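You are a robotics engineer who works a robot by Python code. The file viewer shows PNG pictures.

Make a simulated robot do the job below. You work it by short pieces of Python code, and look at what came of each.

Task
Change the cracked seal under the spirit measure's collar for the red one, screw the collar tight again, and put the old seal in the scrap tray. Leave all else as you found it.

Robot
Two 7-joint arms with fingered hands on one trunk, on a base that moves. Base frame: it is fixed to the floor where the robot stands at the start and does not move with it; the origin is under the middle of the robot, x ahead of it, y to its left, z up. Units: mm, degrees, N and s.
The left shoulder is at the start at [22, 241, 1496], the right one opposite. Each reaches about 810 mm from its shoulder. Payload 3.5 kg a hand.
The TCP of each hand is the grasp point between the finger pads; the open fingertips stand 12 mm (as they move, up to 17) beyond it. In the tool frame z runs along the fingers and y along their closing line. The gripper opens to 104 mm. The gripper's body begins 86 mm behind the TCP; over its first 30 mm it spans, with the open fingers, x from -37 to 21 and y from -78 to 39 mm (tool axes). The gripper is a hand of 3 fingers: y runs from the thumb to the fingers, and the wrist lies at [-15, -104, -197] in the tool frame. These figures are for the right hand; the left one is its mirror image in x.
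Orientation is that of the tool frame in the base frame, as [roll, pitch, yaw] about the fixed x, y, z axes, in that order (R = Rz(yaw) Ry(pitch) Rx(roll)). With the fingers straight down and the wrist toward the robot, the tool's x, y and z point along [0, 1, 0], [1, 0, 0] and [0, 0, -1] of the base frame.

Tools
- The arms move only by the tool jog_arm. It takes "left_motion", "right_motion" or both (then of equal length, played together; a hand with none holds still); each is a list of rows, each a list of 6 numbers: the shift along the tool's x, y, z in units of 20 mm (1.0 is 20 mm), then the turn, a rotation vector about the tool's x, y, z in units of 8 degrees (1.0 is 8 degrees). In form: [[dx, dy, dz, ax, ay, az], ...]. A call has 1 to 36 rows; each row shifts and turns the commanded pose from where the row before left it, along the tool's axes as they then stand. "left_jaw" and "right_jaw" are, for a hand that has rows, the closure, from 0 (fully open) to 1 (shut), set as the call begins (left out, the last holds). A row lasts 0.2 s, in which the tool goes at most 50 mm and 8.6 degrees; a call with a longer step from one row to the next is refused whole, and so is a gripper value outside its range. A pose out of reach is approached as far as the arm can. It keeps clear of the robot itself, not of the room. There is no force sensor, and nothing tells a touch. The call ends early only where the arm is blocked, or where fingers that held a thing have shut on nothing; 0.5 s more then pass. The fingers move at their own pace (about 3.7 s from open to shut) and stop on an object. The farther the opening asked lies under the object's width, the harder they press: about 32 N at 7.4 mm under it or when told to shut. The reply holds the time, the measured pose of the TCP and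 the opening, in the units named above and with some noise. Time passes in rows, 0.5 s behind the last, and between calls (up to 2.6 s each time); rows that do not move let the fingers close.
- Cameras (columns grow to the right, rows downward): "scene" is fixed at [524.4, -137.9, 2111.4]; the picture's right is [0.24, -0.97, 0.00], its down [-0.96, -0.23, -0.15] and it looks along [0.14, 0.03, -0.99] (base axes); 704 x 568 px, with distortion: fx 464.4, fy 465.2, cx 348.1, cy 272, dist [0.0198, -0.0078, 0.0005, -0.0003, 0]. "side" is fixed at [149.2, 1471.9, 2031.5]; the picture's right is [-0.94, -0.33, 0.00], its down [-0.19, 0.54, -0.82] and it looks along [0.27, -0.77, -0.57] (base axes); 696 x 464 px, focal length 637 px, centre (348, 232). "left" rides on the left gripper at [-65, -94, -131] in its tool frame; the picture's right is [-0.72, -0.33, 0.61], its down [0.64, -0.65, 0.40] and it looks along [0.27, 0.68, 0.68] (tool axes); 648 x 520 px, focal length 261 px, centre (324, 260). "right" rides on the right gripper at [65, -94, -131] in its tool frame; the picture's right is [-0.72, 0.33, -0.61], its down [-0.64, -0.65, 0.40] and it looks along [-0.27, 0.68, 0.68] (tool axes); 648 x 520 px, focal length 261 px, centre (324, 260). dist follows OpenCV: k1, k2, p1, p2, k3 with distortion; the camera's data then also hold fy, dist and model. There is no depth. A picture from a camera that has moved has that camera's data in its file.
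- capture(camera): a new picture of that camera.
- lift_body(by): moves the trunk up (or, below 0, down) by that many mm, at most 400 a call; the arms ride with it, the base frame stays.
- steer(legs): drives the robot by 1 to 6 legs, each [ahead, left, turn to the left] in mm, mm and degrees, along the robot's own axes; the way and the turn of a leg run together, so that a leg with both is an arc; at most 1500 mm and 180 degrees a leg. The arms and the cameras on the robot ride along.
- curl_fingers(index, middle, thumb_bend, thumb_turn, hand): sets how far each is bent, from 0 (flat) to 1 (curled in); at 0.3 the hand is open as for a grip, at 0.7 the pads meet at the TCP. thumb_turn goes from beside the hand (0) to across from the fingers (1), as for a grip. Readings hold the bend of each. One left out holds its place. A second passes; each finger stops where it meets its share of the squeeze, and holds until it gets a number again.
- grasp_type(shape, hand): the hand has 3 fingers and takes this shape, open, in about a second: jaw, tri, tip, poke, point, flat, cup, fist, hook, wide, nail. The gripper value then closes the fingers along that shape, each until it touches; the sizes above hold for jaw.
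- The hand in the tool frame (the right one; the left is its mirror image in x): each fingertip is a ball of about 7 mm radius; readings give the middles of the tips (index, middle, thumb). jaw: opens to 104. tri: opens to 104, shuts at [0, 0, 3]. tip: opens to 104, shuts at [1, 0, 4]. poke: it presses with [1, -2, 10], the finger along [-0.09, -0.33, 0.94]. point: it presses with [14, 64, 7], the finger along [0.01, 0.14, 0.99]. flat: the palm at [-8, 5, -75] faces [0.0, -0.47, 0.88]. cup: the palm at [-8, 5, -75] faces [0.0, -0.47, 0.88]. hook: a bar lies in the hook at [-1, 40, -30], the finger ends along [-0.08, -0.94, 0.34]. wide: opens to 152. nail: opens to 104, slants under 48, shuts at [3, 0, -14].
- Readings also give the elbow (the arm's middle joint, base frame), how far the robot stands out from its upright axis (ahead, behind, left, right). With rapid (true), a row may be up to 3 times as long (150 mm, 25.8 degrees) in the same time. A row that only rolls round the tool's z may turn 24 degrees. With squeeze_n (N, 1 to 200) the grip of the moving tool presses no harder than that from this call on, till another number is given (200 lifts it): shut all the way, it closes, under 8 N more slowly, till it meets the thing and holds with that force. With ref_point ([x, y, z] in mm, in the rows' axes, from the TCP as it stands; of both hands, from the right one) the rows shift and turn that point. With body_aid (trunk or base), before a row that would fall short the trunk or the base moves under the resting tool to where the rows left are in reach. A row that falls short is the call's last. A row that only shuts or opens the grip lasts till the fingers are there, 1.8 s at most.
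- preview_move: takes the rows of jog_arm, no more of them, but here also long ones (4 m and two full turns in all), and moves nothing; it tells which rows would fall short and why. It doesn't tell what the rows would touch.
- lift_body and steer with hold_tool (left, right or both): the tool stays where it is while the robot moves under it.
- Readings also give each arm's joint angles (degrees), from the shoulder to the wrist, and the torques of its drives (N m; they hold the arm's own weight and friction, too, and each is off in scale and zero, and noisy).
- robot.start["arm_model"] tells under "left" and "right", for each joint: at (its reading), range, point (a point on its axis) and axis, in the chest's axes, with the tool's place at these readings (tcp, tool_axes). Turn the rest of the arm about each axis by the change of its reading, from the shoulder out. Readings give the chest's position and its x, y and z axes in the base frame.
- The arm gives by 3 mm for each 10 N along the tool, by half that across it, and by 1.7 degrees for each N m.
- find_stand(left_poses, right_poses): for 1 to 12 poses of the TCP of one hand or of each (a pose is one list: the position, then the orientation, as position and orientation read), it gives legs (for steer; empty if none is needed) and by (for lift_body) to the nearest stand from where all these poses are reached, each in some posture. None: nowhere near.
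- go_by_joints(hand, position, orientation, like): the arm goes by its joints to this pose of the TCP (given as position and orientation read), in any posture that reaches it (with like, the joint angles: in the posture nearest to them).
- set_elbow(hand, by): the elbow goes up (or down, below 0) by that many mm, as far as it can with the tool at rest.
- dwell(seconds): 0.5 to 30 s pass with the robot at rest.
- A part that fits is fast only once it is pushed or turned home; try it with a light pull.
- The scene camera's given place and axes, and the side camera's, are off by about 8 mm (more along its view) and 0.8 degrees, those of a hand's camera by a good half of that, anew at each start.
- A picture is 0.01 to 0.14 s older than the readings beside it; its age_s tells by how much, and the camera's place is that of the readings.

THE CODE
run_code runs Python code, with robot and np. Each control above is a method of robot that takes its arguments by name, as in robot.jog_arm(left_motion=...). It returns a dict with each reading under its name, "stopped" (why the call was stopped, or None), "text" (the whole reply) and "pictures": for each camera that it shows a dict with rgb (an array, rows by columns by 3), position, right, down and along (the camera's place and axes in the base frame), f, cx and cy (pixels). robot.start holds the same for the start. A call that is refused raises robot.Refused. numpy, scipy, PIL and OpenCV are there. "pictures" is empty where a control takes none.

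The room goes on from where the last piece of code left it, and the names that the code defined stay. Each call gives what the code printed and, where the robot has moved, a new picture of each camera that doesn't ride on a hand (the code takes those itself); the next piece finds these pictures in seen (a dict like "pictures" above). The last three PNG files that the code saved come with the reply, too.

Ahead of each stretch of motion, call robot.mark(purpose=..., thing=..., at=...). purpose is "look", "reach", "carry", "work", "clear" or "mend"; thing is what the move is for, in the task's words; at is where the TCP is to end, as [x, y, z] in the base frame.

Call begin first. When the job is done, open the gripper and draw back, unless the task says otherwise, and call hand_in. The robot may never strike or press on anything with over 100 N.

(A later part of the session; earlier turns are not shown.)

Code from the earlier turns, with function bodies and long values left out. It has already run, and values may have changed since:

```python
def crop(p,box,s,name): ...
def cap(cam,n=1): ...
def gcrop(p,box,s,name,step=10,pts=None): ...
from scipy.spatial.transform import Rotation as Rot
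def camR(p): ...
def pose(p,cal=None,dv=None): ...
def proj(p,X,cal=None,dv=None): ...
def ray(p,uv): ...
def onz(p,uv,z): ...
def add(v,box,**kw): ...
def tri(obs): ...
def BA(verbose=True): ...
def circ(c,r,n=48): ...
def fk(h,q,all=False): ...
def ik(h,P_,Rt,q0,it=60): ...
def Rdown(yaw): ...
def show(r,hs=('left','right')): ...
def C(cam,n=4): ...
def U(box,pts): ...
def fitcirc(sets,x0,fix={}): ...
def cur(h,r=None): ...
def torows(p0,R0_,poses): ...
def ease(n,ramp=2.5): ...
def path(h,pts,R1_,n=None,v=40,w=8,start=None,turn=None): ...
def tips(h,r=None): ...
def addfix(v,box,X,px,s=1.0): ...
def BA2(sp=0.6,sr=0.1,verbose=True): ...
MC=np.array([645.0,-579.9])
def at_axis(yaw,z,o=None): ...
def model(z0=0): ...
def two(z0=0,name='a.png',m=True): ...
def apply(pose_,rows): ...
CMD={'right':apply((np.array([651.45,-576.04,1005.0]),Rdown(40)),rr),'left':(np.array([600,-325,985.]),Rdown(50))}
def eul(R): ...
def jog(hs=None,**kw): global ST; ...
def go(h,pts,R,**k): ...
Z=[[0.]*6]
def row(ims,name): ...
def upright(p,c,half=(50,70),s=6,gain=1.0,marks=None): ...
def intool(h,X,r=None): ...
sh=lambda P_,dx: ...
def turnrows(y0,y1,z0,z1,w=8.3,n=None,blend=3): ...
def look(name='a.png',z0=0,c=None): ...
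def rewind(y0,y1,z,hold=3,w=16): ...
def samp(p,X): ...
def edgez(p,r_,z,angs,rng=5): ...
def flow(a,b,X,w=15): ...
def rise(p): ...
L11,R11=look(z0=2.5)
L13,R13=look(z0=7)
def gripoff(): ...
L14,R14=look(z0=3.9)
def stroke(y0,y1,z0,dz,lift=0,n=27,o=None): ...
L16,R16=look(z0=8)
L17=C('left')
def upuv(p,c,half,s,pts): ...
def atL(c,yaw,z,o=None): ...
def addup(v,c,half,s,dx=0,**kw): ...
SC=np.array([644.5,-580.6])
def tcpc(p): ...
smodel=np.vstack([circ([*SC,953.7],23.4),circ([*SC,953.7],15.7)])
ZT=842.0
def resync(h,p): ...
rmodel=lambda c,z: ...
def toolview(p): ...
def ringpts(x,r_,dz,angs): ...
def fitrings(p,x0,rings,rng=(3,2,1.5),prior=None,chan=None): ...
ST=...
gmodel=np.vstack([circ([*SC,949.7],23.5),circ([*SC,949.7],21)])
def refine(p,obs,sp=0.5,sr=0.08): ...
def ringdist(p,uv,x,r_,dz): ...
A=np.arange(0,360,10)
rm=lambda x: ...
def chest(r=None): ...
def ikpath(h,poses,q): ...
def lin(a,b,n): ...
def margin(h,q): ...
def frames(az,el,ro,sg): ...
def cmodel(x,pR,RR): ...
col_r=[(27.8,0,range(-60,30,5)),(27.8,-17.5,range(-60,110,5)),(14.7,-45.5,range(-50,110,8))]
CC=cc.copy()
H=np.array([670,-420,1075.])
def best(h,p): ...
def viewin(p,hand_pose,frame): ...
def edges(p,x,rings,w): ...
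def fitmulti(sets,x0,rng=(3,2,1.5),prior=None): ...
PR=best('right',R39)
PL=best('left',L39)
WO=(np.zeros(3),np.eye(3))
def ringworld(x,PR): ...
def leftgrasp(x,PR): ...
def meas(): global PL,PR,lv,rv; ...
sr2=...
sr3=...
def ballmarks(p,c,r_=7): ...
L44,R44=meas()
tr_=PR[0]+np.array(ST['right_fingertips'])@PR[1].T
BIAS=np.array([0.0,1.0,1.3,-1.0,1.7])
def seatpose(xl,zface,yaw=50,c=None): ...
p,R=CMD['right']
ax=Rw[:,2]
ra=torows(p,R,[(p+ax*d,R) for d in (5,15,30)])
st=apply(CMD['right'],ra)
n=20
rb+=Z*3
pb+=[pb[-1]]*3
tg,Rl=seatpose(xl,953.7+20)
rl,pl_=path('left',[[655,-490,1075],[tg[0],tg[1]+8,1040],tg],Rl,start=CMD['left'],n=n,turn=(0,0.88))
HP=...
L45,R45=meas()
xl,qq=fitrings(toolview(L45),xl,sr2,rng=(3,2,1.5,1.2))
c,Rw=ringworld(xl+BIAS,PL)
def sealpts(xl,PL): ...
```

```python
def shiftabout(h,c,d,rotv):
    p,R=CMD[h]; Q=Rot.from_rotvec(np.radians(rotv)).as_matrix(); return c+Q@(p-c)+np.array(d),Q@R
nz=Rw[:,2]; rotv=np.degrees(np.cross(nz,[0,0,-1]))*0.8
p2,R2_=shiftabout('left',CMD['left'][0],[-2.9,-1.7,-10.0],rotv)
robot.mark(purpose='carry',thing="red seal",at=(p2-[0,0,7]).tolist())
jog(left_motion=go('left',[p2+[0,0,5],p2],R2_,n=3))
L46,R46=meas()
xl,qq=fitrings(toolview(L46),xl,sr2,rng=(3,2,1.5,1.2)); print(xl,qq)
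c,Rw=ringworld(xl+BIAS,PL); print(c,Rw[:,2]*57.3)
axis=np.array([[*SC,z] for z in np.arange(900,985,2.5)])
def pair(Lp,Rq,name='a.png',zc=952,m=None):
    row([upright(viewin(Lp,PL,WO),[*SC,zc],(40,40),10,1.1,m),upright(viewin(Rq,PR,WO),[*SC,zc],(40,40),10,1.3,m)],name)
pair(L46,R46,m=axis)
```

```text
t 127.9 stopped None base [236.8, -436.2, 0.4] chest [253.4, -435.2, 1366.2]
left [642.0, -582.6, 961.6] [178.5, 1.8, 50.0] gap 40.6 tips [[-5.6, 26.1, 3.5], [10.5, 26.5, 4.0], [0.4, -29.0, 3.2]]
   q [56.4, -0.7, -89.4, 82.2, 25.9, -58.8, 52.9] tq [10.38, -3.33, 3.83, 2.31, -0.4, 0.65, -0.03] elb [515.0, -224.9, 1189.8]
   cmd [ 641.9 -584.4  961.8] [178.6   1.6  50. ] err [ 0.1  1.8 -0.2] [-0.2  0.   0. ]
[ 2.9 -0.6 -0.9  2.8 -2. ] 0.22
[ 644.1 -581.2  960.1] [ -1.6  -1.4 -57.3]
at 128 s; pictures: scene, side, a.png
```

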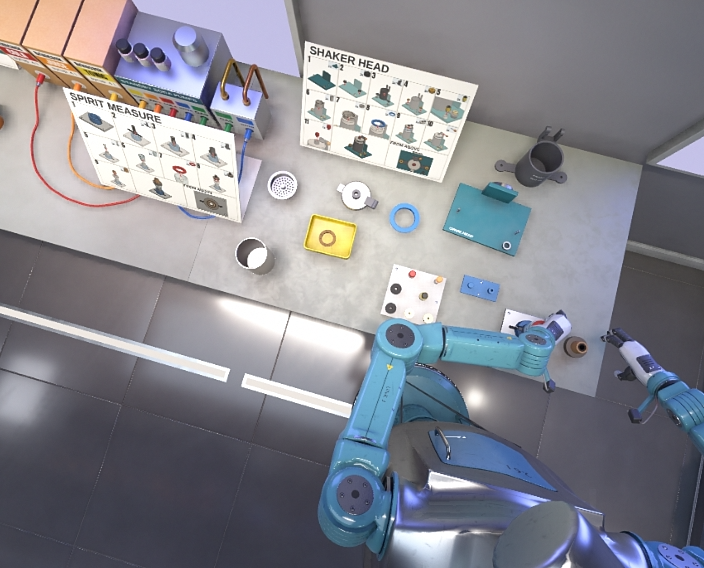

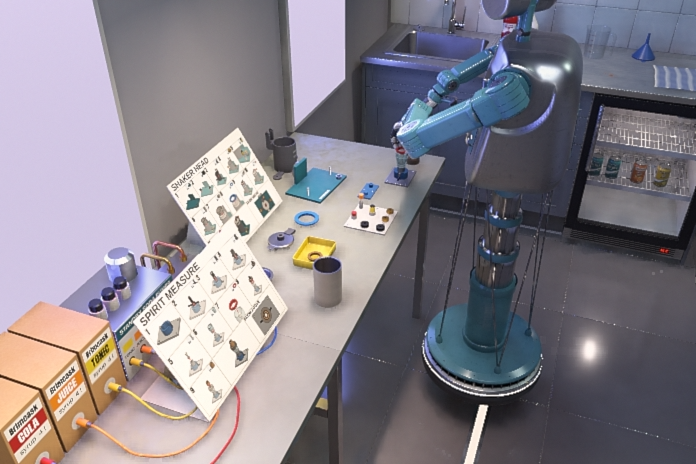

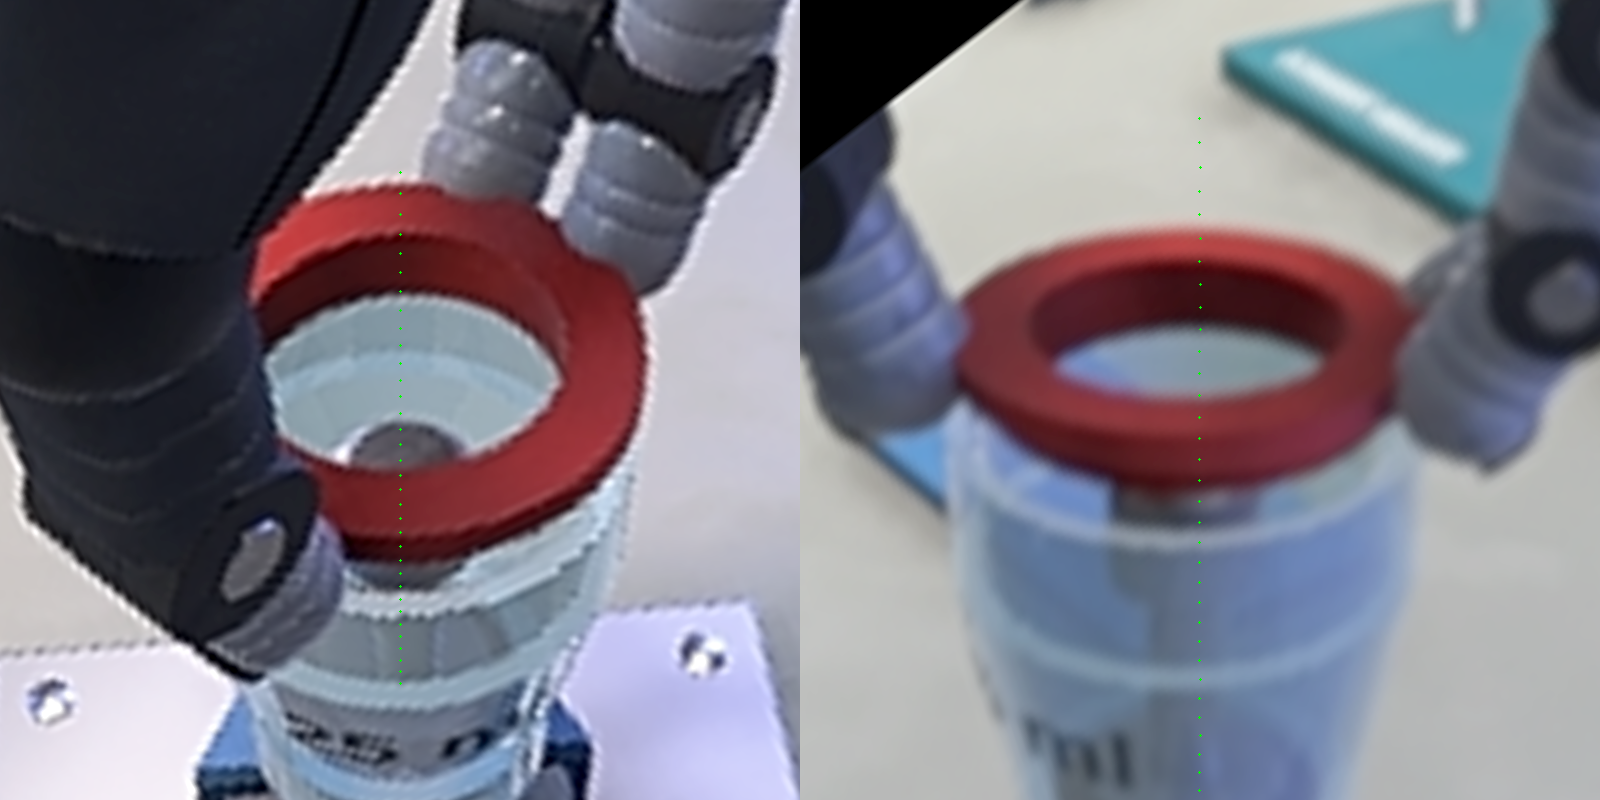

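```python
p,R=CMD['left']
jog(left_motion=torows(p,R,[(p+[-0.1,0.2,-z],R) for z in (1.5,3.2,4.8,6.3)]))
L47,R47=meas()
xl,qq=fitrings(toolview(L47),xl,sr2,rng=(3,2,1.5,1.2)); print(xl,qq)
c,Rw=ringworld(xl+BIAS,PL); print(c,Rw[:,2]*57.3)
pair(L47,R47,m=smodel)
```

```text
t 129.1 stopped None base [236.8, -436.2, 0.4] chest [253.3, -435.1, 1366.3]
left [641.3, -581.2, 957.1] [178.5, 1.7, 50.0] gap 40.7 tips [[-5.6, 26.1, 3.5], [10.5, 26.5, 4.0], [0.4, -29.0, 3.2]]
   q [55.9, -0.8, -89.5, 81.4, 25.5, -58.1, 52.8] tq [9.78, -3.14, 3.44, 2.01, -0.43, 0.61, 0.0] elb [515.2, -224.2, 1189.5]
   cmd [ 641.8 -584.2  955.5] [178.6   1.6  50. ] err [-0.5  3.   1.6] [-0.1 -0.   0. ]
[ 3.  -0.4 -0.5  2.7 -2.6] 0.21
[ 644.2 -580.1  956.1] [ -1.9  -1.9 -57.2]
at 129 s; pictures: scene, side, a.png
```

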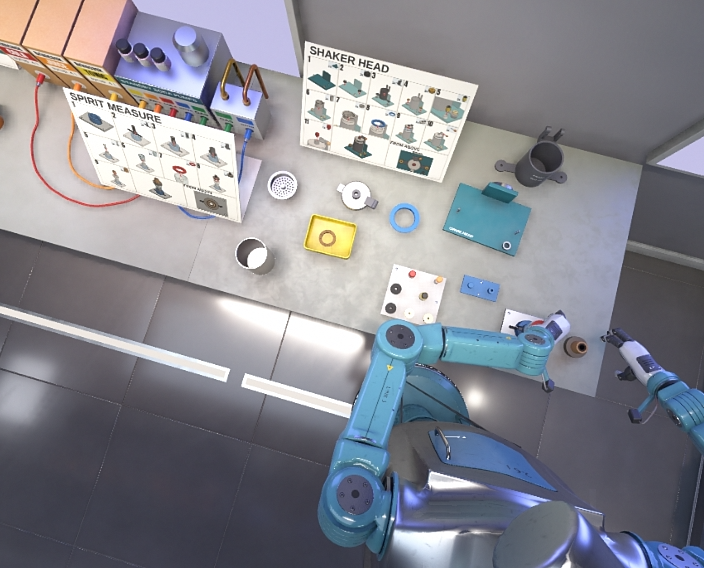

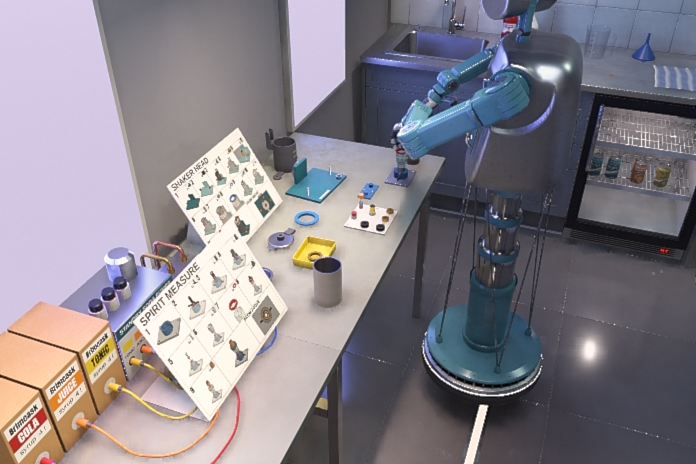

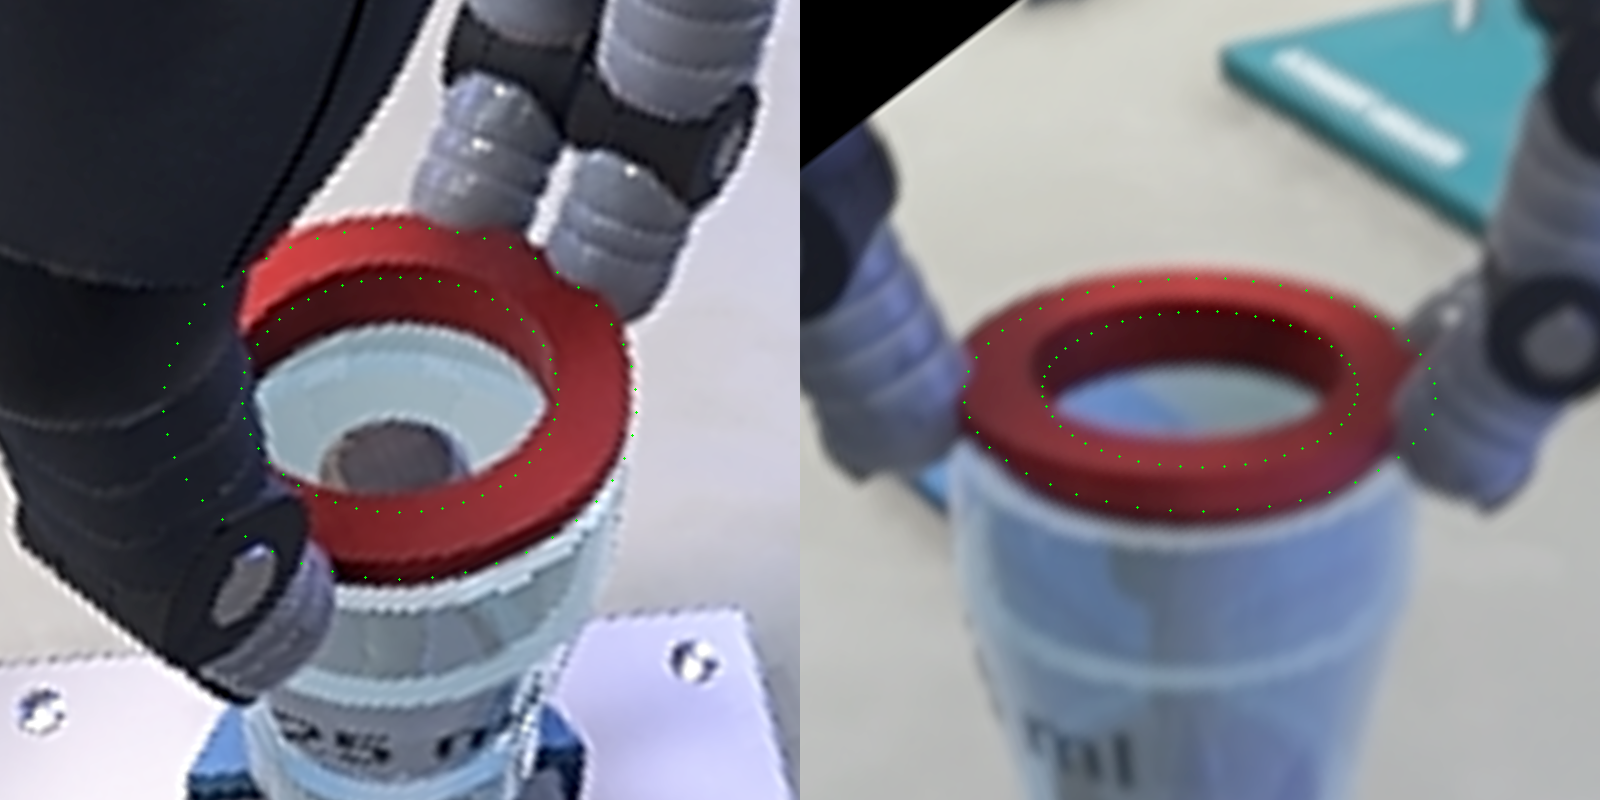

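```python
robot.mark(purpose='clear',thing="red seal",at=CMD['left'][0].tolist())
jog(left_motion=Z,left_jaw=0.45)
L48,R48=meas()
xl,qq=fitrings(toolview(L48),xl+[0,0,1,0,0],sr3,rng=(3,2,1.5,1.2)); print(xl,qq)
c,Rw=ringworld(xl+BIAS,PL); print(c,Rw[:,2]*57.3)
pair(L48,R48,m=smodel)
```

```text
t 130.4 stopped None base [236.8, -436.2, 0.4] chest [253.4, -435.2, 1366.2]
left [641.6, -582.0, 955.3] [178.5, 1.7, 50.0] gap 56.7 tips [[-6.4, 35.0, 4.2], [10.9, 35.7, 4.1], [0.8, -36.7, 2.9]]
   q [55.9, -0.8, -89.6, 81.4, 25.4, -58.0, 52.8] tq [10.77, -2.97, 3.81, 2.49, -0.45, 0.57, 0.02] elb [515.7, -222.6, 1190.4]
   cmd [ 641.8 -584.2  955.5] [178.6   1.6  50. ] err [-0.2  2.2 -0.2] [-0.1 -0.   0. ]
[ 2.8 -0.4  0.8  2.9  1.3] 0.22
[ 644.  -580.9  953.6] [  0.5   1.2 -57.3]
at 130 s; pictures: scene, side, a.png
```

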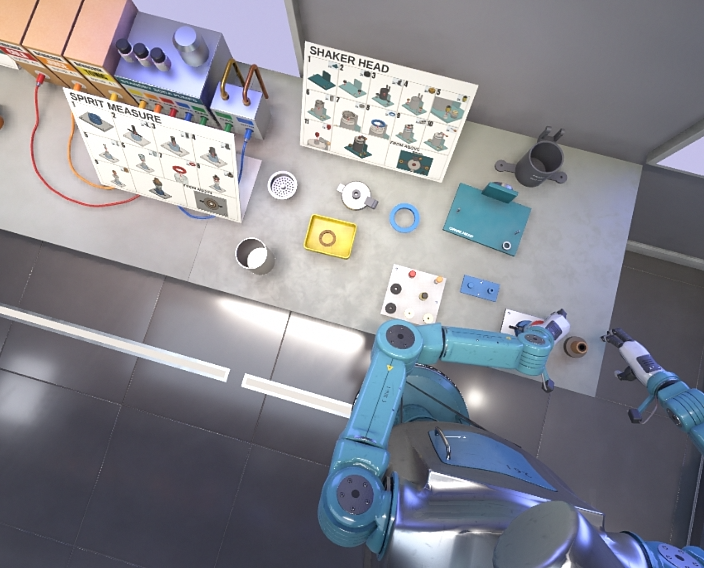

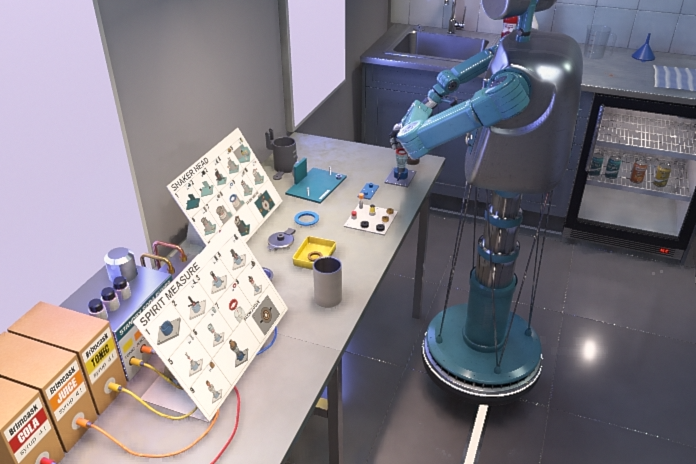

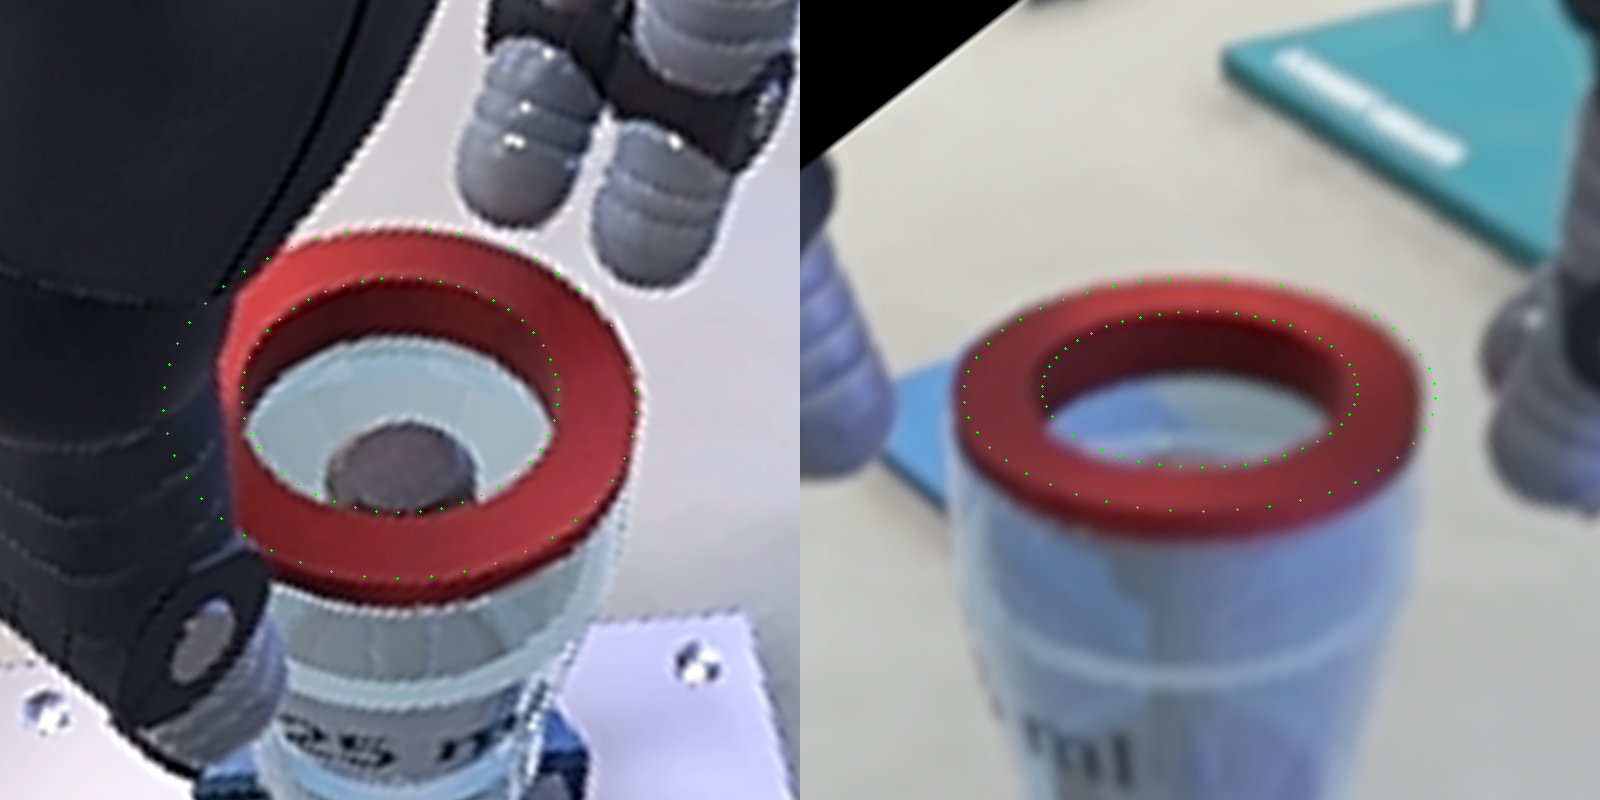

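```python
rw=viewin(R48,PR,WO)
cw=[(28.2,0,range(150,260,5)),(28.2,17.5,range(90,300,5)),(15,45.5,range(0,360,8))]
xc,qq=fitrings(rw,[CC[0],CC[1],ZT,0,0],cw,prior=[3,3,0.5,0.05,0.05]); print(CC,xc,qq)
upright(rw,CC+[0,0,20],(50,50),7,1.3,np.vstack([ringpts(xc,r_,dz,A) for r_,dz,_ in cw])).save('b.png')
cc2=(CC[:2]+xc[:2])/2 if np.linalg.norm(CC[:2]-xc[:2])<4 else CC[:2]
Rg=Rdown(180); pg=np.array([*cc2,854.2])-Rg@[-1,-2.5,0]-[0,-0.6,0.6]
p,R=CMD['left']
rl=go('left',[p+[0,0,55],[620,-450,1000],[600,-327,985]],Rdown(50),n=12,turn=(0.15,1))
rr=go('right',[[pg[0],pg[1],945],[pg[0],pg[1],900],pg],Rg,n=12,turn=(0,0.85))
print(np.array([apply(CMD['left'],rl[:i+1])[0] for i in range(4)])); print(np.array([apply(CMD['right'],rr[:i+1])[0] for i in range(12)]),np.abs(np.array(rr)).max(0))
print(robot.preview_move(right_motion=rr,left_motion=rl)['text'])
```

```text
[ 634.4 -718.5  843.3] [ 634.3 -718.8  838.7   -0.     0. ] 0.19
[[ 641.7 -583.7  964.8]
 [ 640.7 -577.4  984.5]
 [ 637.1 -555.3 1001.8]
 [ 632.5 -527.1 1005.7]]
[[ 625.7 -760.9  945. ]
 [ 627.2 -751.8  944.5]
 [ 629.4 -739.3  942.9]
 [ 631.4 -727.2  939. ]
 [ 633.  -717.7  930.9]
 [ 633.4 -715.6  918.4]
 [ 633.4 -715.6  905.5]
 [ 633.4 -715.6  892.7]
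 [ 633.4 -715.6  879.8]
 [ 633.4 -715.6  867. ]
 [ 633.4 -715.6  857.7]
 [ 633.4 -715.6  853.6]] [0.4 0.5 0.6 0.  0.  0.9]
every row is in reach
left fingertips at the last pose, as now bent (base frame): [[622.0, -353.0, 981.0], [634.0, -341.0, 981.0], [571.0, -302.0, 982.0]]
right fingertips at the last pose, as now bent (base frame): [[628.0, -673.0, 850.0], [645.0, -673.0, 850.0], [634.0, -760.0, 851.0]]
at 130 s; pictures: scene, side, b.png
```

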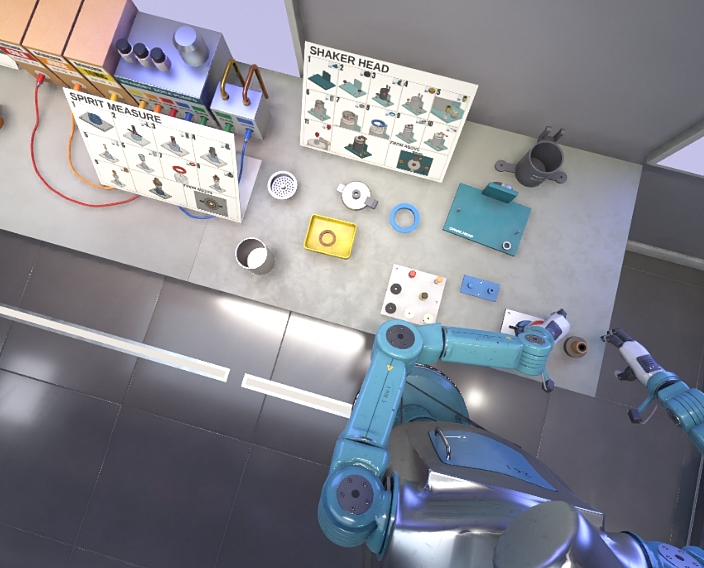

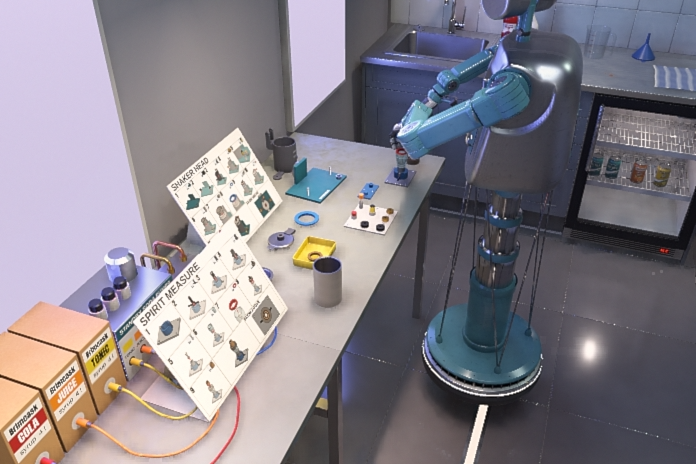

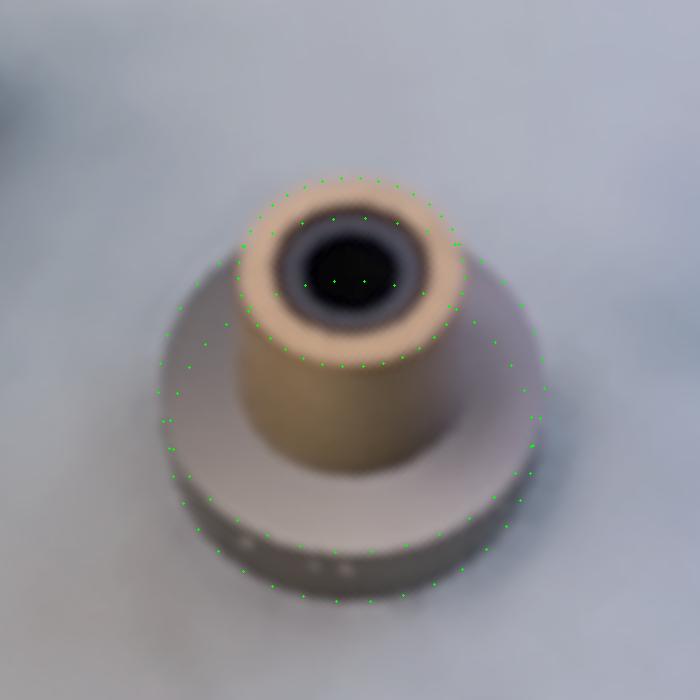

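```python
pg=pg+[-1,-0.3,0]
rr=go('right',[[pg[0],pg[1],945],[pg[0],pg[1],900],pg],Rg,n=12,turn=(0,0.85))
robot.mark(purpose='reach',thing="spirit measure's collar",at=pg.tolist())
jog(right_motion=rr,left_motion=rl)
L49,R49=meas()
print(fitrings(toolview(R49),[-1,-3.7,11,0,0],col_r,prior=[3,3,3,2,2]))
if ST['stopped'] is None:
    jog(right_motion=Z,right_jaw=1.0,squeeze_n=16)
L50,R50=meas()
xc,qq=fitrings(toolview(R50),[-1,-3.7,11,0,0],col_r,prior=[3,3,3,2,2]); print(xc,qq,gripoff())
row([upright(L17,[*MC,925],(45,60),5.5,1.2),upright(L50,[*MC,925],(45,60),5.5,1.2),gcrop(R50,(250,240,390,400),4,None)],'a.png')
```

```text
t 133.3 stopped None base [236.8, -436.2, 0.4] chest [253.4, -435.3, 1366.1]
left [599.2, -326.2, 984.4] [179.9, 0.2, 50.0] gap 57.1 tips [[-6.4, 35.0, 4.2], [10.9, 35.7, 4.1], [0.8, -36.7, 2.9]]
   q [56.2, 48.9, -89.5, 124.7, 28.5, -54.2, 48.2] tq [9.09, 1.78, 3.72, 2.09, -0.26, 0.6, -0.03] elb [444.6, 17.7, 1235.4]
right [632.9, -716.8, 853.7] [180.0, -0.2, -179.8] gap 71.0 tips [[5.9, 43.1, 4.1], [-10.5, 43.2, 3.4], [-0.6, -45.0, 3.4]]
   q [34.2, 47.2, -58.1, 69.7, 101.5, -58.8, -91.5] tq [9.0, 6.44, 4.06, 2.21, 0.35, 0.07, 0.11] elb [407.1, -878.0, 1183.3]
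   cmd [ 600. -327.  985.] [-180.    0.   50.] err [-0.8  0.8 -0.6] [-0.2  0.1  0. ]
   cmd [ 632.4 -715.9  853.6] [180.   0. 180.] err [ 0.5 -0.9  0.1] [-0.   0.2  0.2]
(array([-0.7, -2. , 13.4,  0.1,  0.2]), 0.12)
t 134.9 stopped None base [236.8, -436.2, 0.4] chest [253.5, -435.2, 1366.1]
right [632.9, -717.0, 853.8] [-179.9, -0.2, -179.8] gap 48.8 tips [[6.4, 32.2, 4.3], [-11.5, 32.0, 4.5], [-0.2, -31.7, 2.8]]
   q [34.2, 47.2, -58.1, 69.7, 101.5, -58.8, -91.4] tq [9.18, 5.39, 4.33, 1.85, 0.47, -0.01, 0.05] elb [409.5, -877.8, 1184.5]
   cmd [ 632.4 -715.9  853.6] [180.   0. 180.] err [ 0.5 -1.1  0.2] [-0.1  0.2  0.2]
[-1.  -0.  12.5  0.1 -0.1] 0.12 [-1.4  0.6  0. ]
at 135 s; pictures: scene, side, a.png
```

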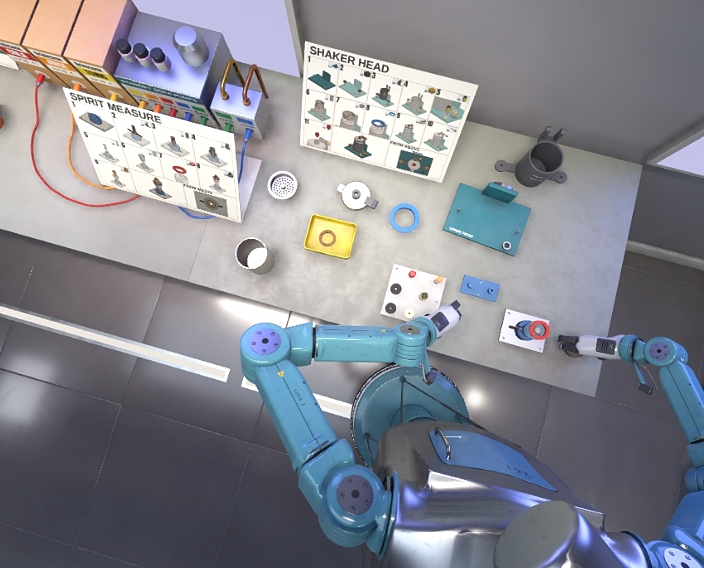

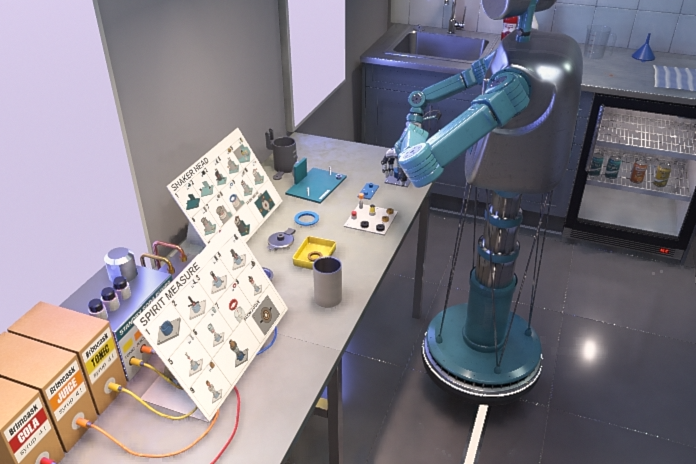

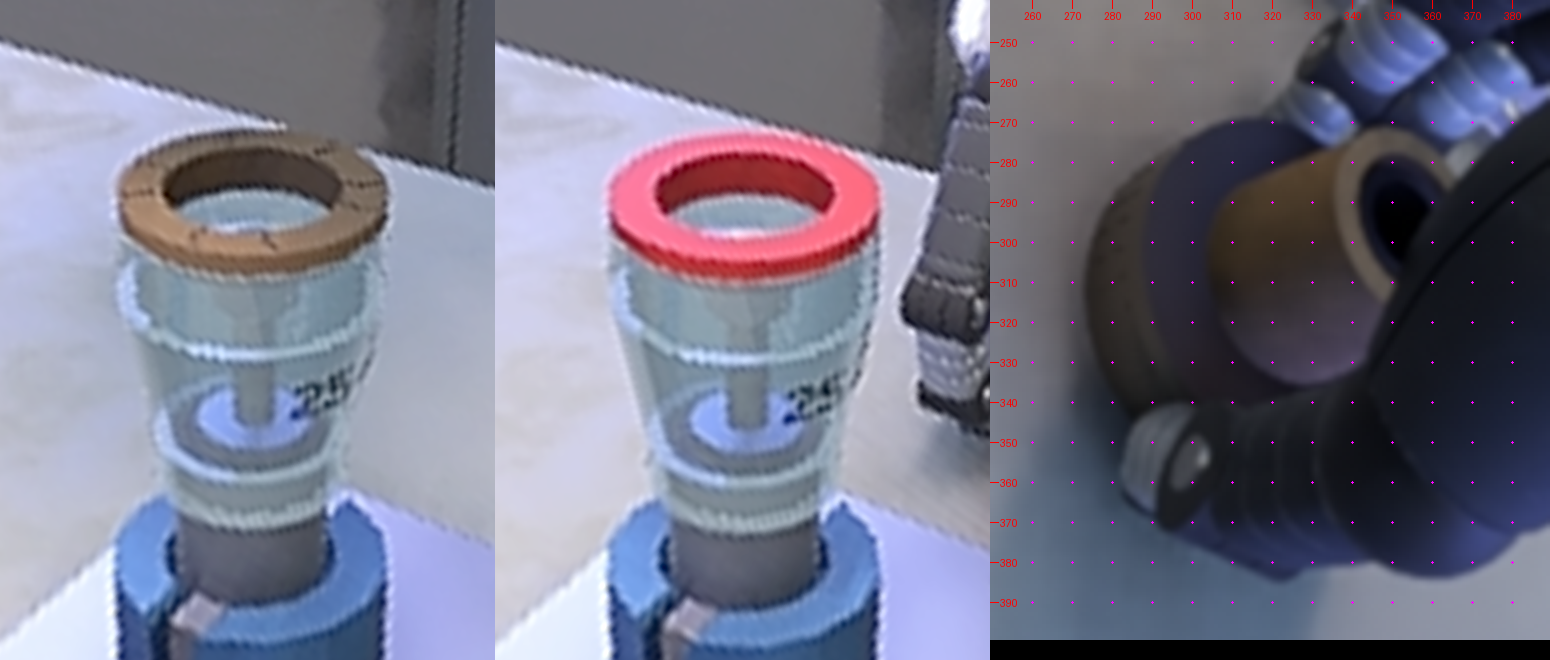

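```python
MC=np.array([644.3,-580.6]); off=np.array([-1.0,0.0,0])
p,R=CMD['right']; tg,Rg=at_axis(240,974.0); tg=tg-[0,-0.8,0.8]
rr=go('right',[p+[0,0,80],[636,-680,1005],[tg[0],tg[1]-5,1010],tg],Rg,v=26,turn=(0.1,0.88))
print(np.array([apply(CMD['right'],rr[:i+1])[0] for i in range(len(rr))]))
pv=robot.preview_move(right_motion=rr); print(pv['text'])
if pv['text'].startswith('every row'):
    robot.mark(purpose='carry',thing="spirit measure's collar",at=(tg-[0,0,16]).tolist())
    jog(right_motion=rr)
    L51,R51=meas()
    xc,qq=fitrings(toolview(R51),xc,col_r,prior=[3,3,3,2,2]); print(xc,qq,gripoff())
    c,Rw=ringworld(xc,PR); print(c,Rw[:,2]*57.3)
    pair(L51,R51,zc=955,m=np.vstack([axis,cmodel(xc,*PR),circ([*MC,953.7],24)]))
```

```text
[[ 632.4 -715.8  861.3]
 [ 632.4 -715.4  878.7]
 [ 632.6 -713.8  902.9]
 [ 632.9 -710.7  926.9]
 [ 633.4 -705.3  950.4]
 [ 634.4 -696.1  972.7]
 [ 635.8 -680.7  991.1]
 [ 637.6 -659.7 1002.6]
 [ 639.6 -636.1 1007.3]
 [ 641.6 -612.1 1006.3]
 [ 643.2 -590.8  995.7]
 [ 643.8 -582.3  980.8]
 [ 643.8 -580.7  973.2]]
every row is in reach
right fingertips at the last pose, as now bent (base frame): [[614.0, -571.0, 969.0], [622.0, -556.0, 969.0], [672.0, -597.0, 970.0]]
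t 138.0 stopped None base [236.8, -436.2, 0.4] chest [253.1, -435.0, 1366.1]
right [644.7, -581.0, 974.6] [179.7, 0.0, -120.2] gap 48.3 tips [[6.4, 32.2, 4.3], [-11.5, 32.0, 4.5], [-0.2, -31.7, 2.8]]
   q [57.6, 25.7, -68.1, 69.7, 94.4, -97.1, -109.3] tq [12.56, 1.05, 4.45, 2.17, 0.36, -0.11, 0.08] elb [513.8, -781.1, 1213.1]
   cmd [ 643.8 -580.7  973.2] [ 180.    0. -120.] err [ 0.9 -0.3  1.4] [ 0.2  0.3 -0.2]
[-1.1 -0.4 12.5  0.4 -0.2] 0.21 [-1.4  0.6  0. ]
[ 645.6 -580.1  960.9] [  0.2  -0.  -57.3]
at 138 s; pictures: scene, side, a.png
```

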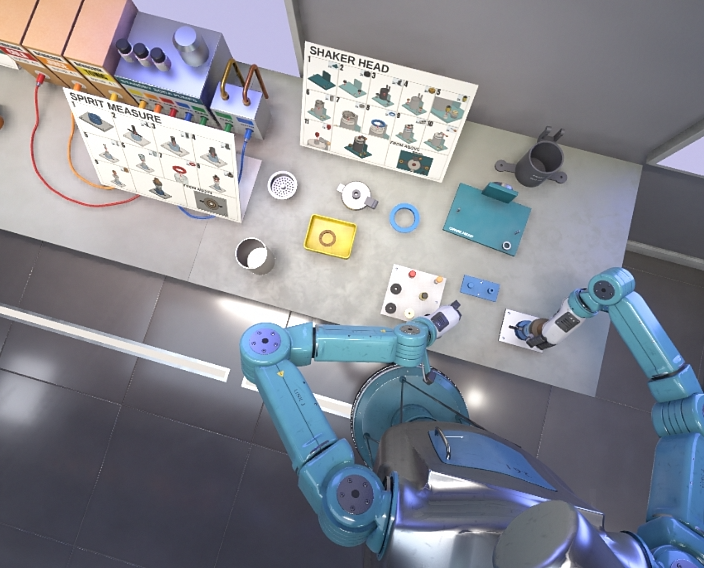

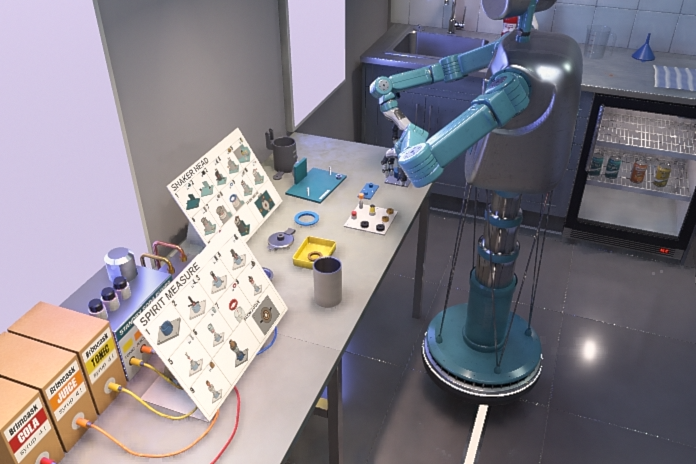

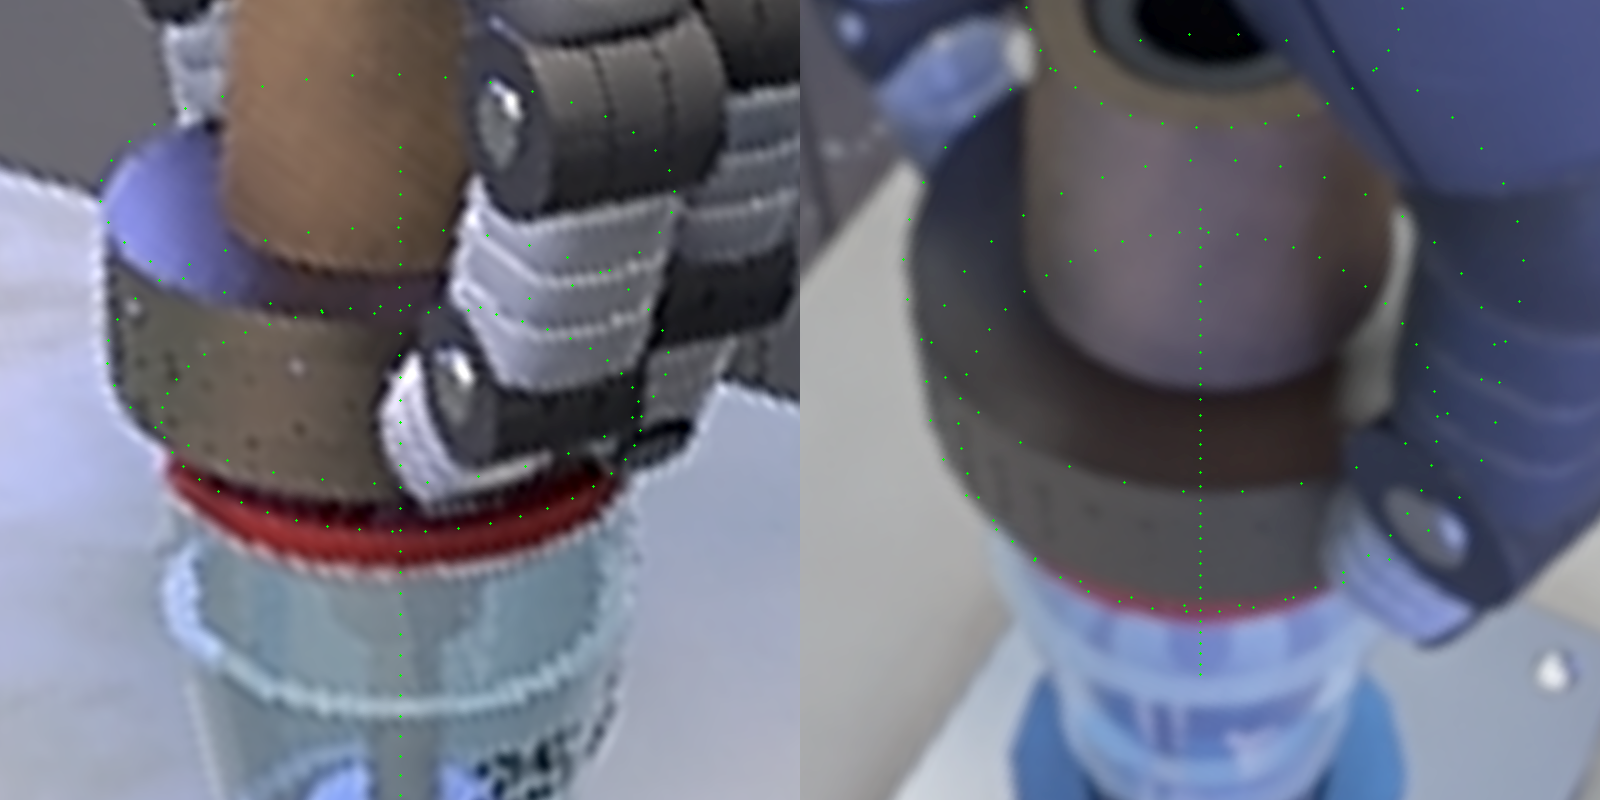

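```python
p,R=CMD['right']; d=np.array([-1.1,-0.55,0])
jog(right_motion=torows(p,R,[(p+d*min(1,z/4)+[0,0,-z],R) for z in (2,4.5,7,9.5,12,14.2,16)]))
L52,R52=meas()
xc,qq=fitrings(toolview(R52),xc,col_r,prior=[3,3,3,2,2]); print(xc,qq,gripoff())
c,Rw=ringworld(xc,PR); print(c,Rw[:,2]*57.3)
row([upright(q,[*MC,925],(45,75),5.5,1.3) for q in (L13,L16,L52)],'a.png')
```

```text
t 139.7 stopped None base [236.8, -436.2, 0.4] chest [253.2, -435.0, 1366.1]
right [643.4, -582.7, 958.4] [179.8, 0.0, -120.2] gap 48.3 tips [[6.4, 32.2, 4.3], [-11.5, 32.0, 4.5], [-0.2, -31.7, 2.8]]
   q [56.5, 24.8, -68.5, 67.5, 93.3, -96.0, -111.1] tq [12.73, 0.62, 4.04, 2.38, 0.45, -0.13, 0.1] elb [510.1, -775.0, 1207.3]
   cmd [ 642.7 -581.2  957.2] [ 180.    0. -120.] err [ 0.7 -1.5  1.2] [ 0.1  0.2 -0.2]
[-1.2 -0.2 12.6  0.6 -0.6] 0.09 [-1.4  0.6  0. ]
[ 643.8 -581.1  945.6] [  0.6   0.2 -57.3]
at 140 s; pictures: scene, side, a.png
```

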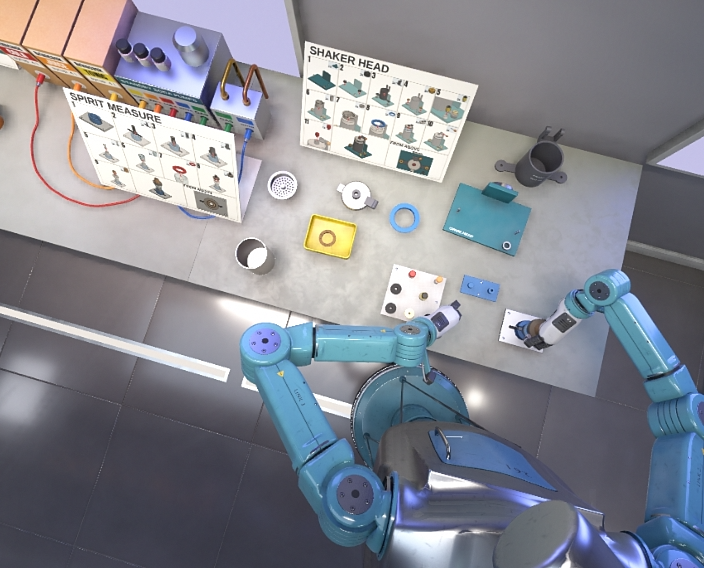

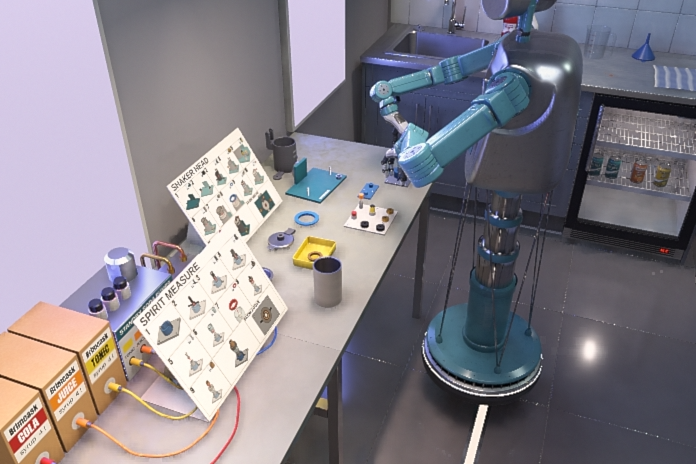

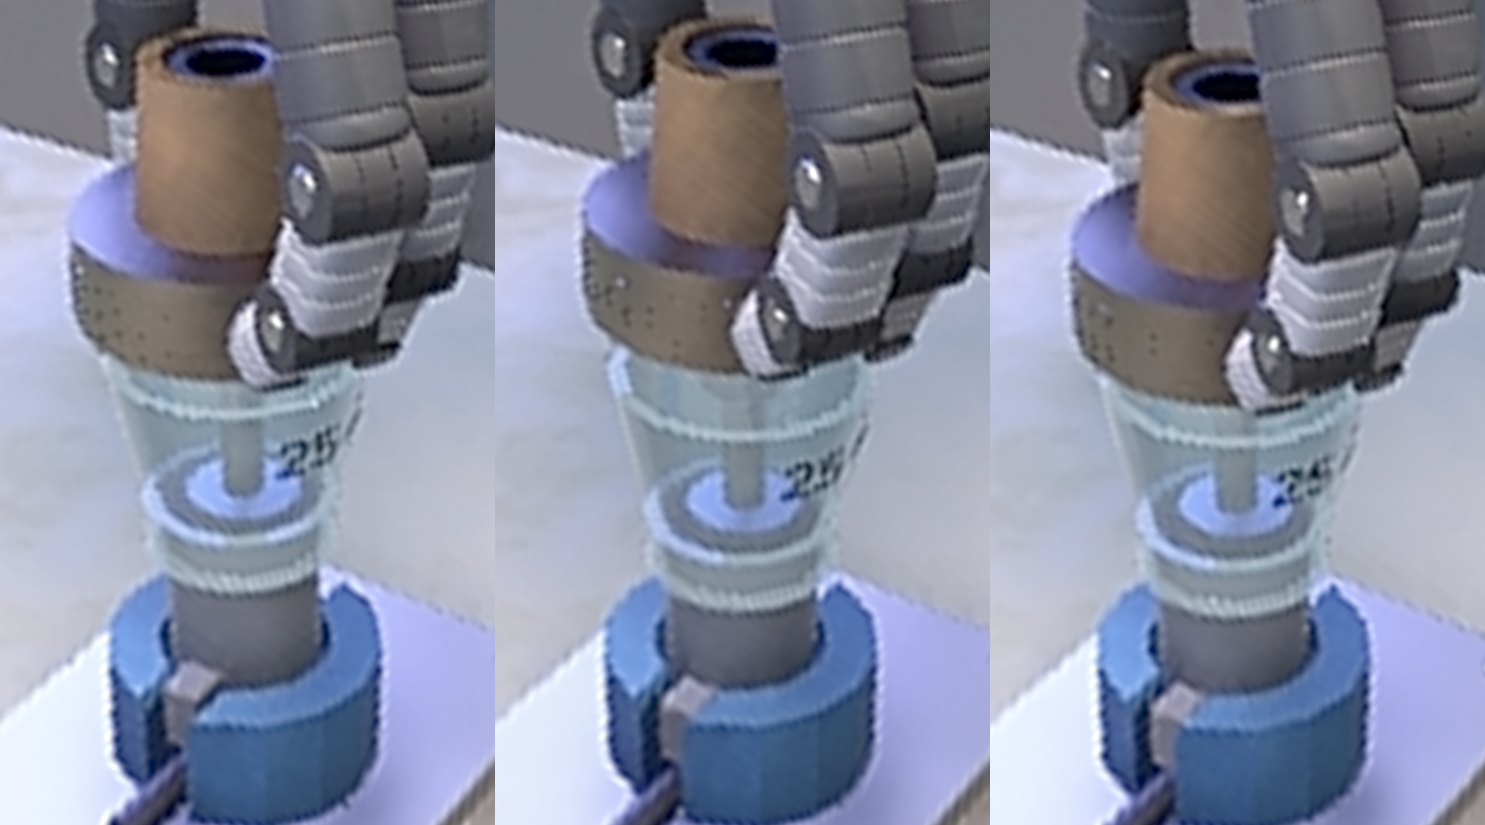

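```python
MC=np.array([644.1,-580.0])   # commanded axis (arm reads about +0.3,-0.7 off)
robot.mark(purpose='work',thing="spirit measure's collar",at=at_axis(40,955.2)[0].tolist())
jog(right_motion=stroke(240,40,956.3,-1.1,0,o=np.array([-1.2,-0.2,0])))
L53,R53=meas()
xc,qq=fitrings(toolview(R53),xc,col_r,prior=[3,3,3,2,2]); print(xc,qq,gripoff())
c,Rw=ringworld(xc,PR); print(c,Rw[:,2]*57.3)
row([upright(q,[*MC,925],(45,75),5.5,1.3) for q in (L11,L14,L53)],'a.png')
```

```text
t 145.6 stopped None base [236.8, -436.2, 0.4] chest [253.3, -434.2, 1366.3]
right [645.7, -577.4, 957.3] [-179.8, -0.2, 40.1] gap 48.2 tips [[6.2, 30.7, 5.3], [-11.3, 30.8, 4.3], [-0.2, -31.7, 2.8]]
   q [19.0, 10.5, -44.0, 106.0, -18.9, -111.3, 84.9] tq [8.22, -1.45, 1.72, 3.85, -0.71, -0.01, 0.04] elb [382.2, -709.0, 1083.4]
   cmd [ 645.1 -579.4  955.2] [180.   0.  40.] err [0.6 2.  2.1] [ 0.3 -0.   0.1]
[-1.1 -0.7 12.   0.5 -0.3] 0.11 [-1.4 -0.1  0. ]
[ 642.7 -577.8  945.1] [ -0.6   0.6 -57.3]
at 146 s; pictures: scene, side, a.png
```

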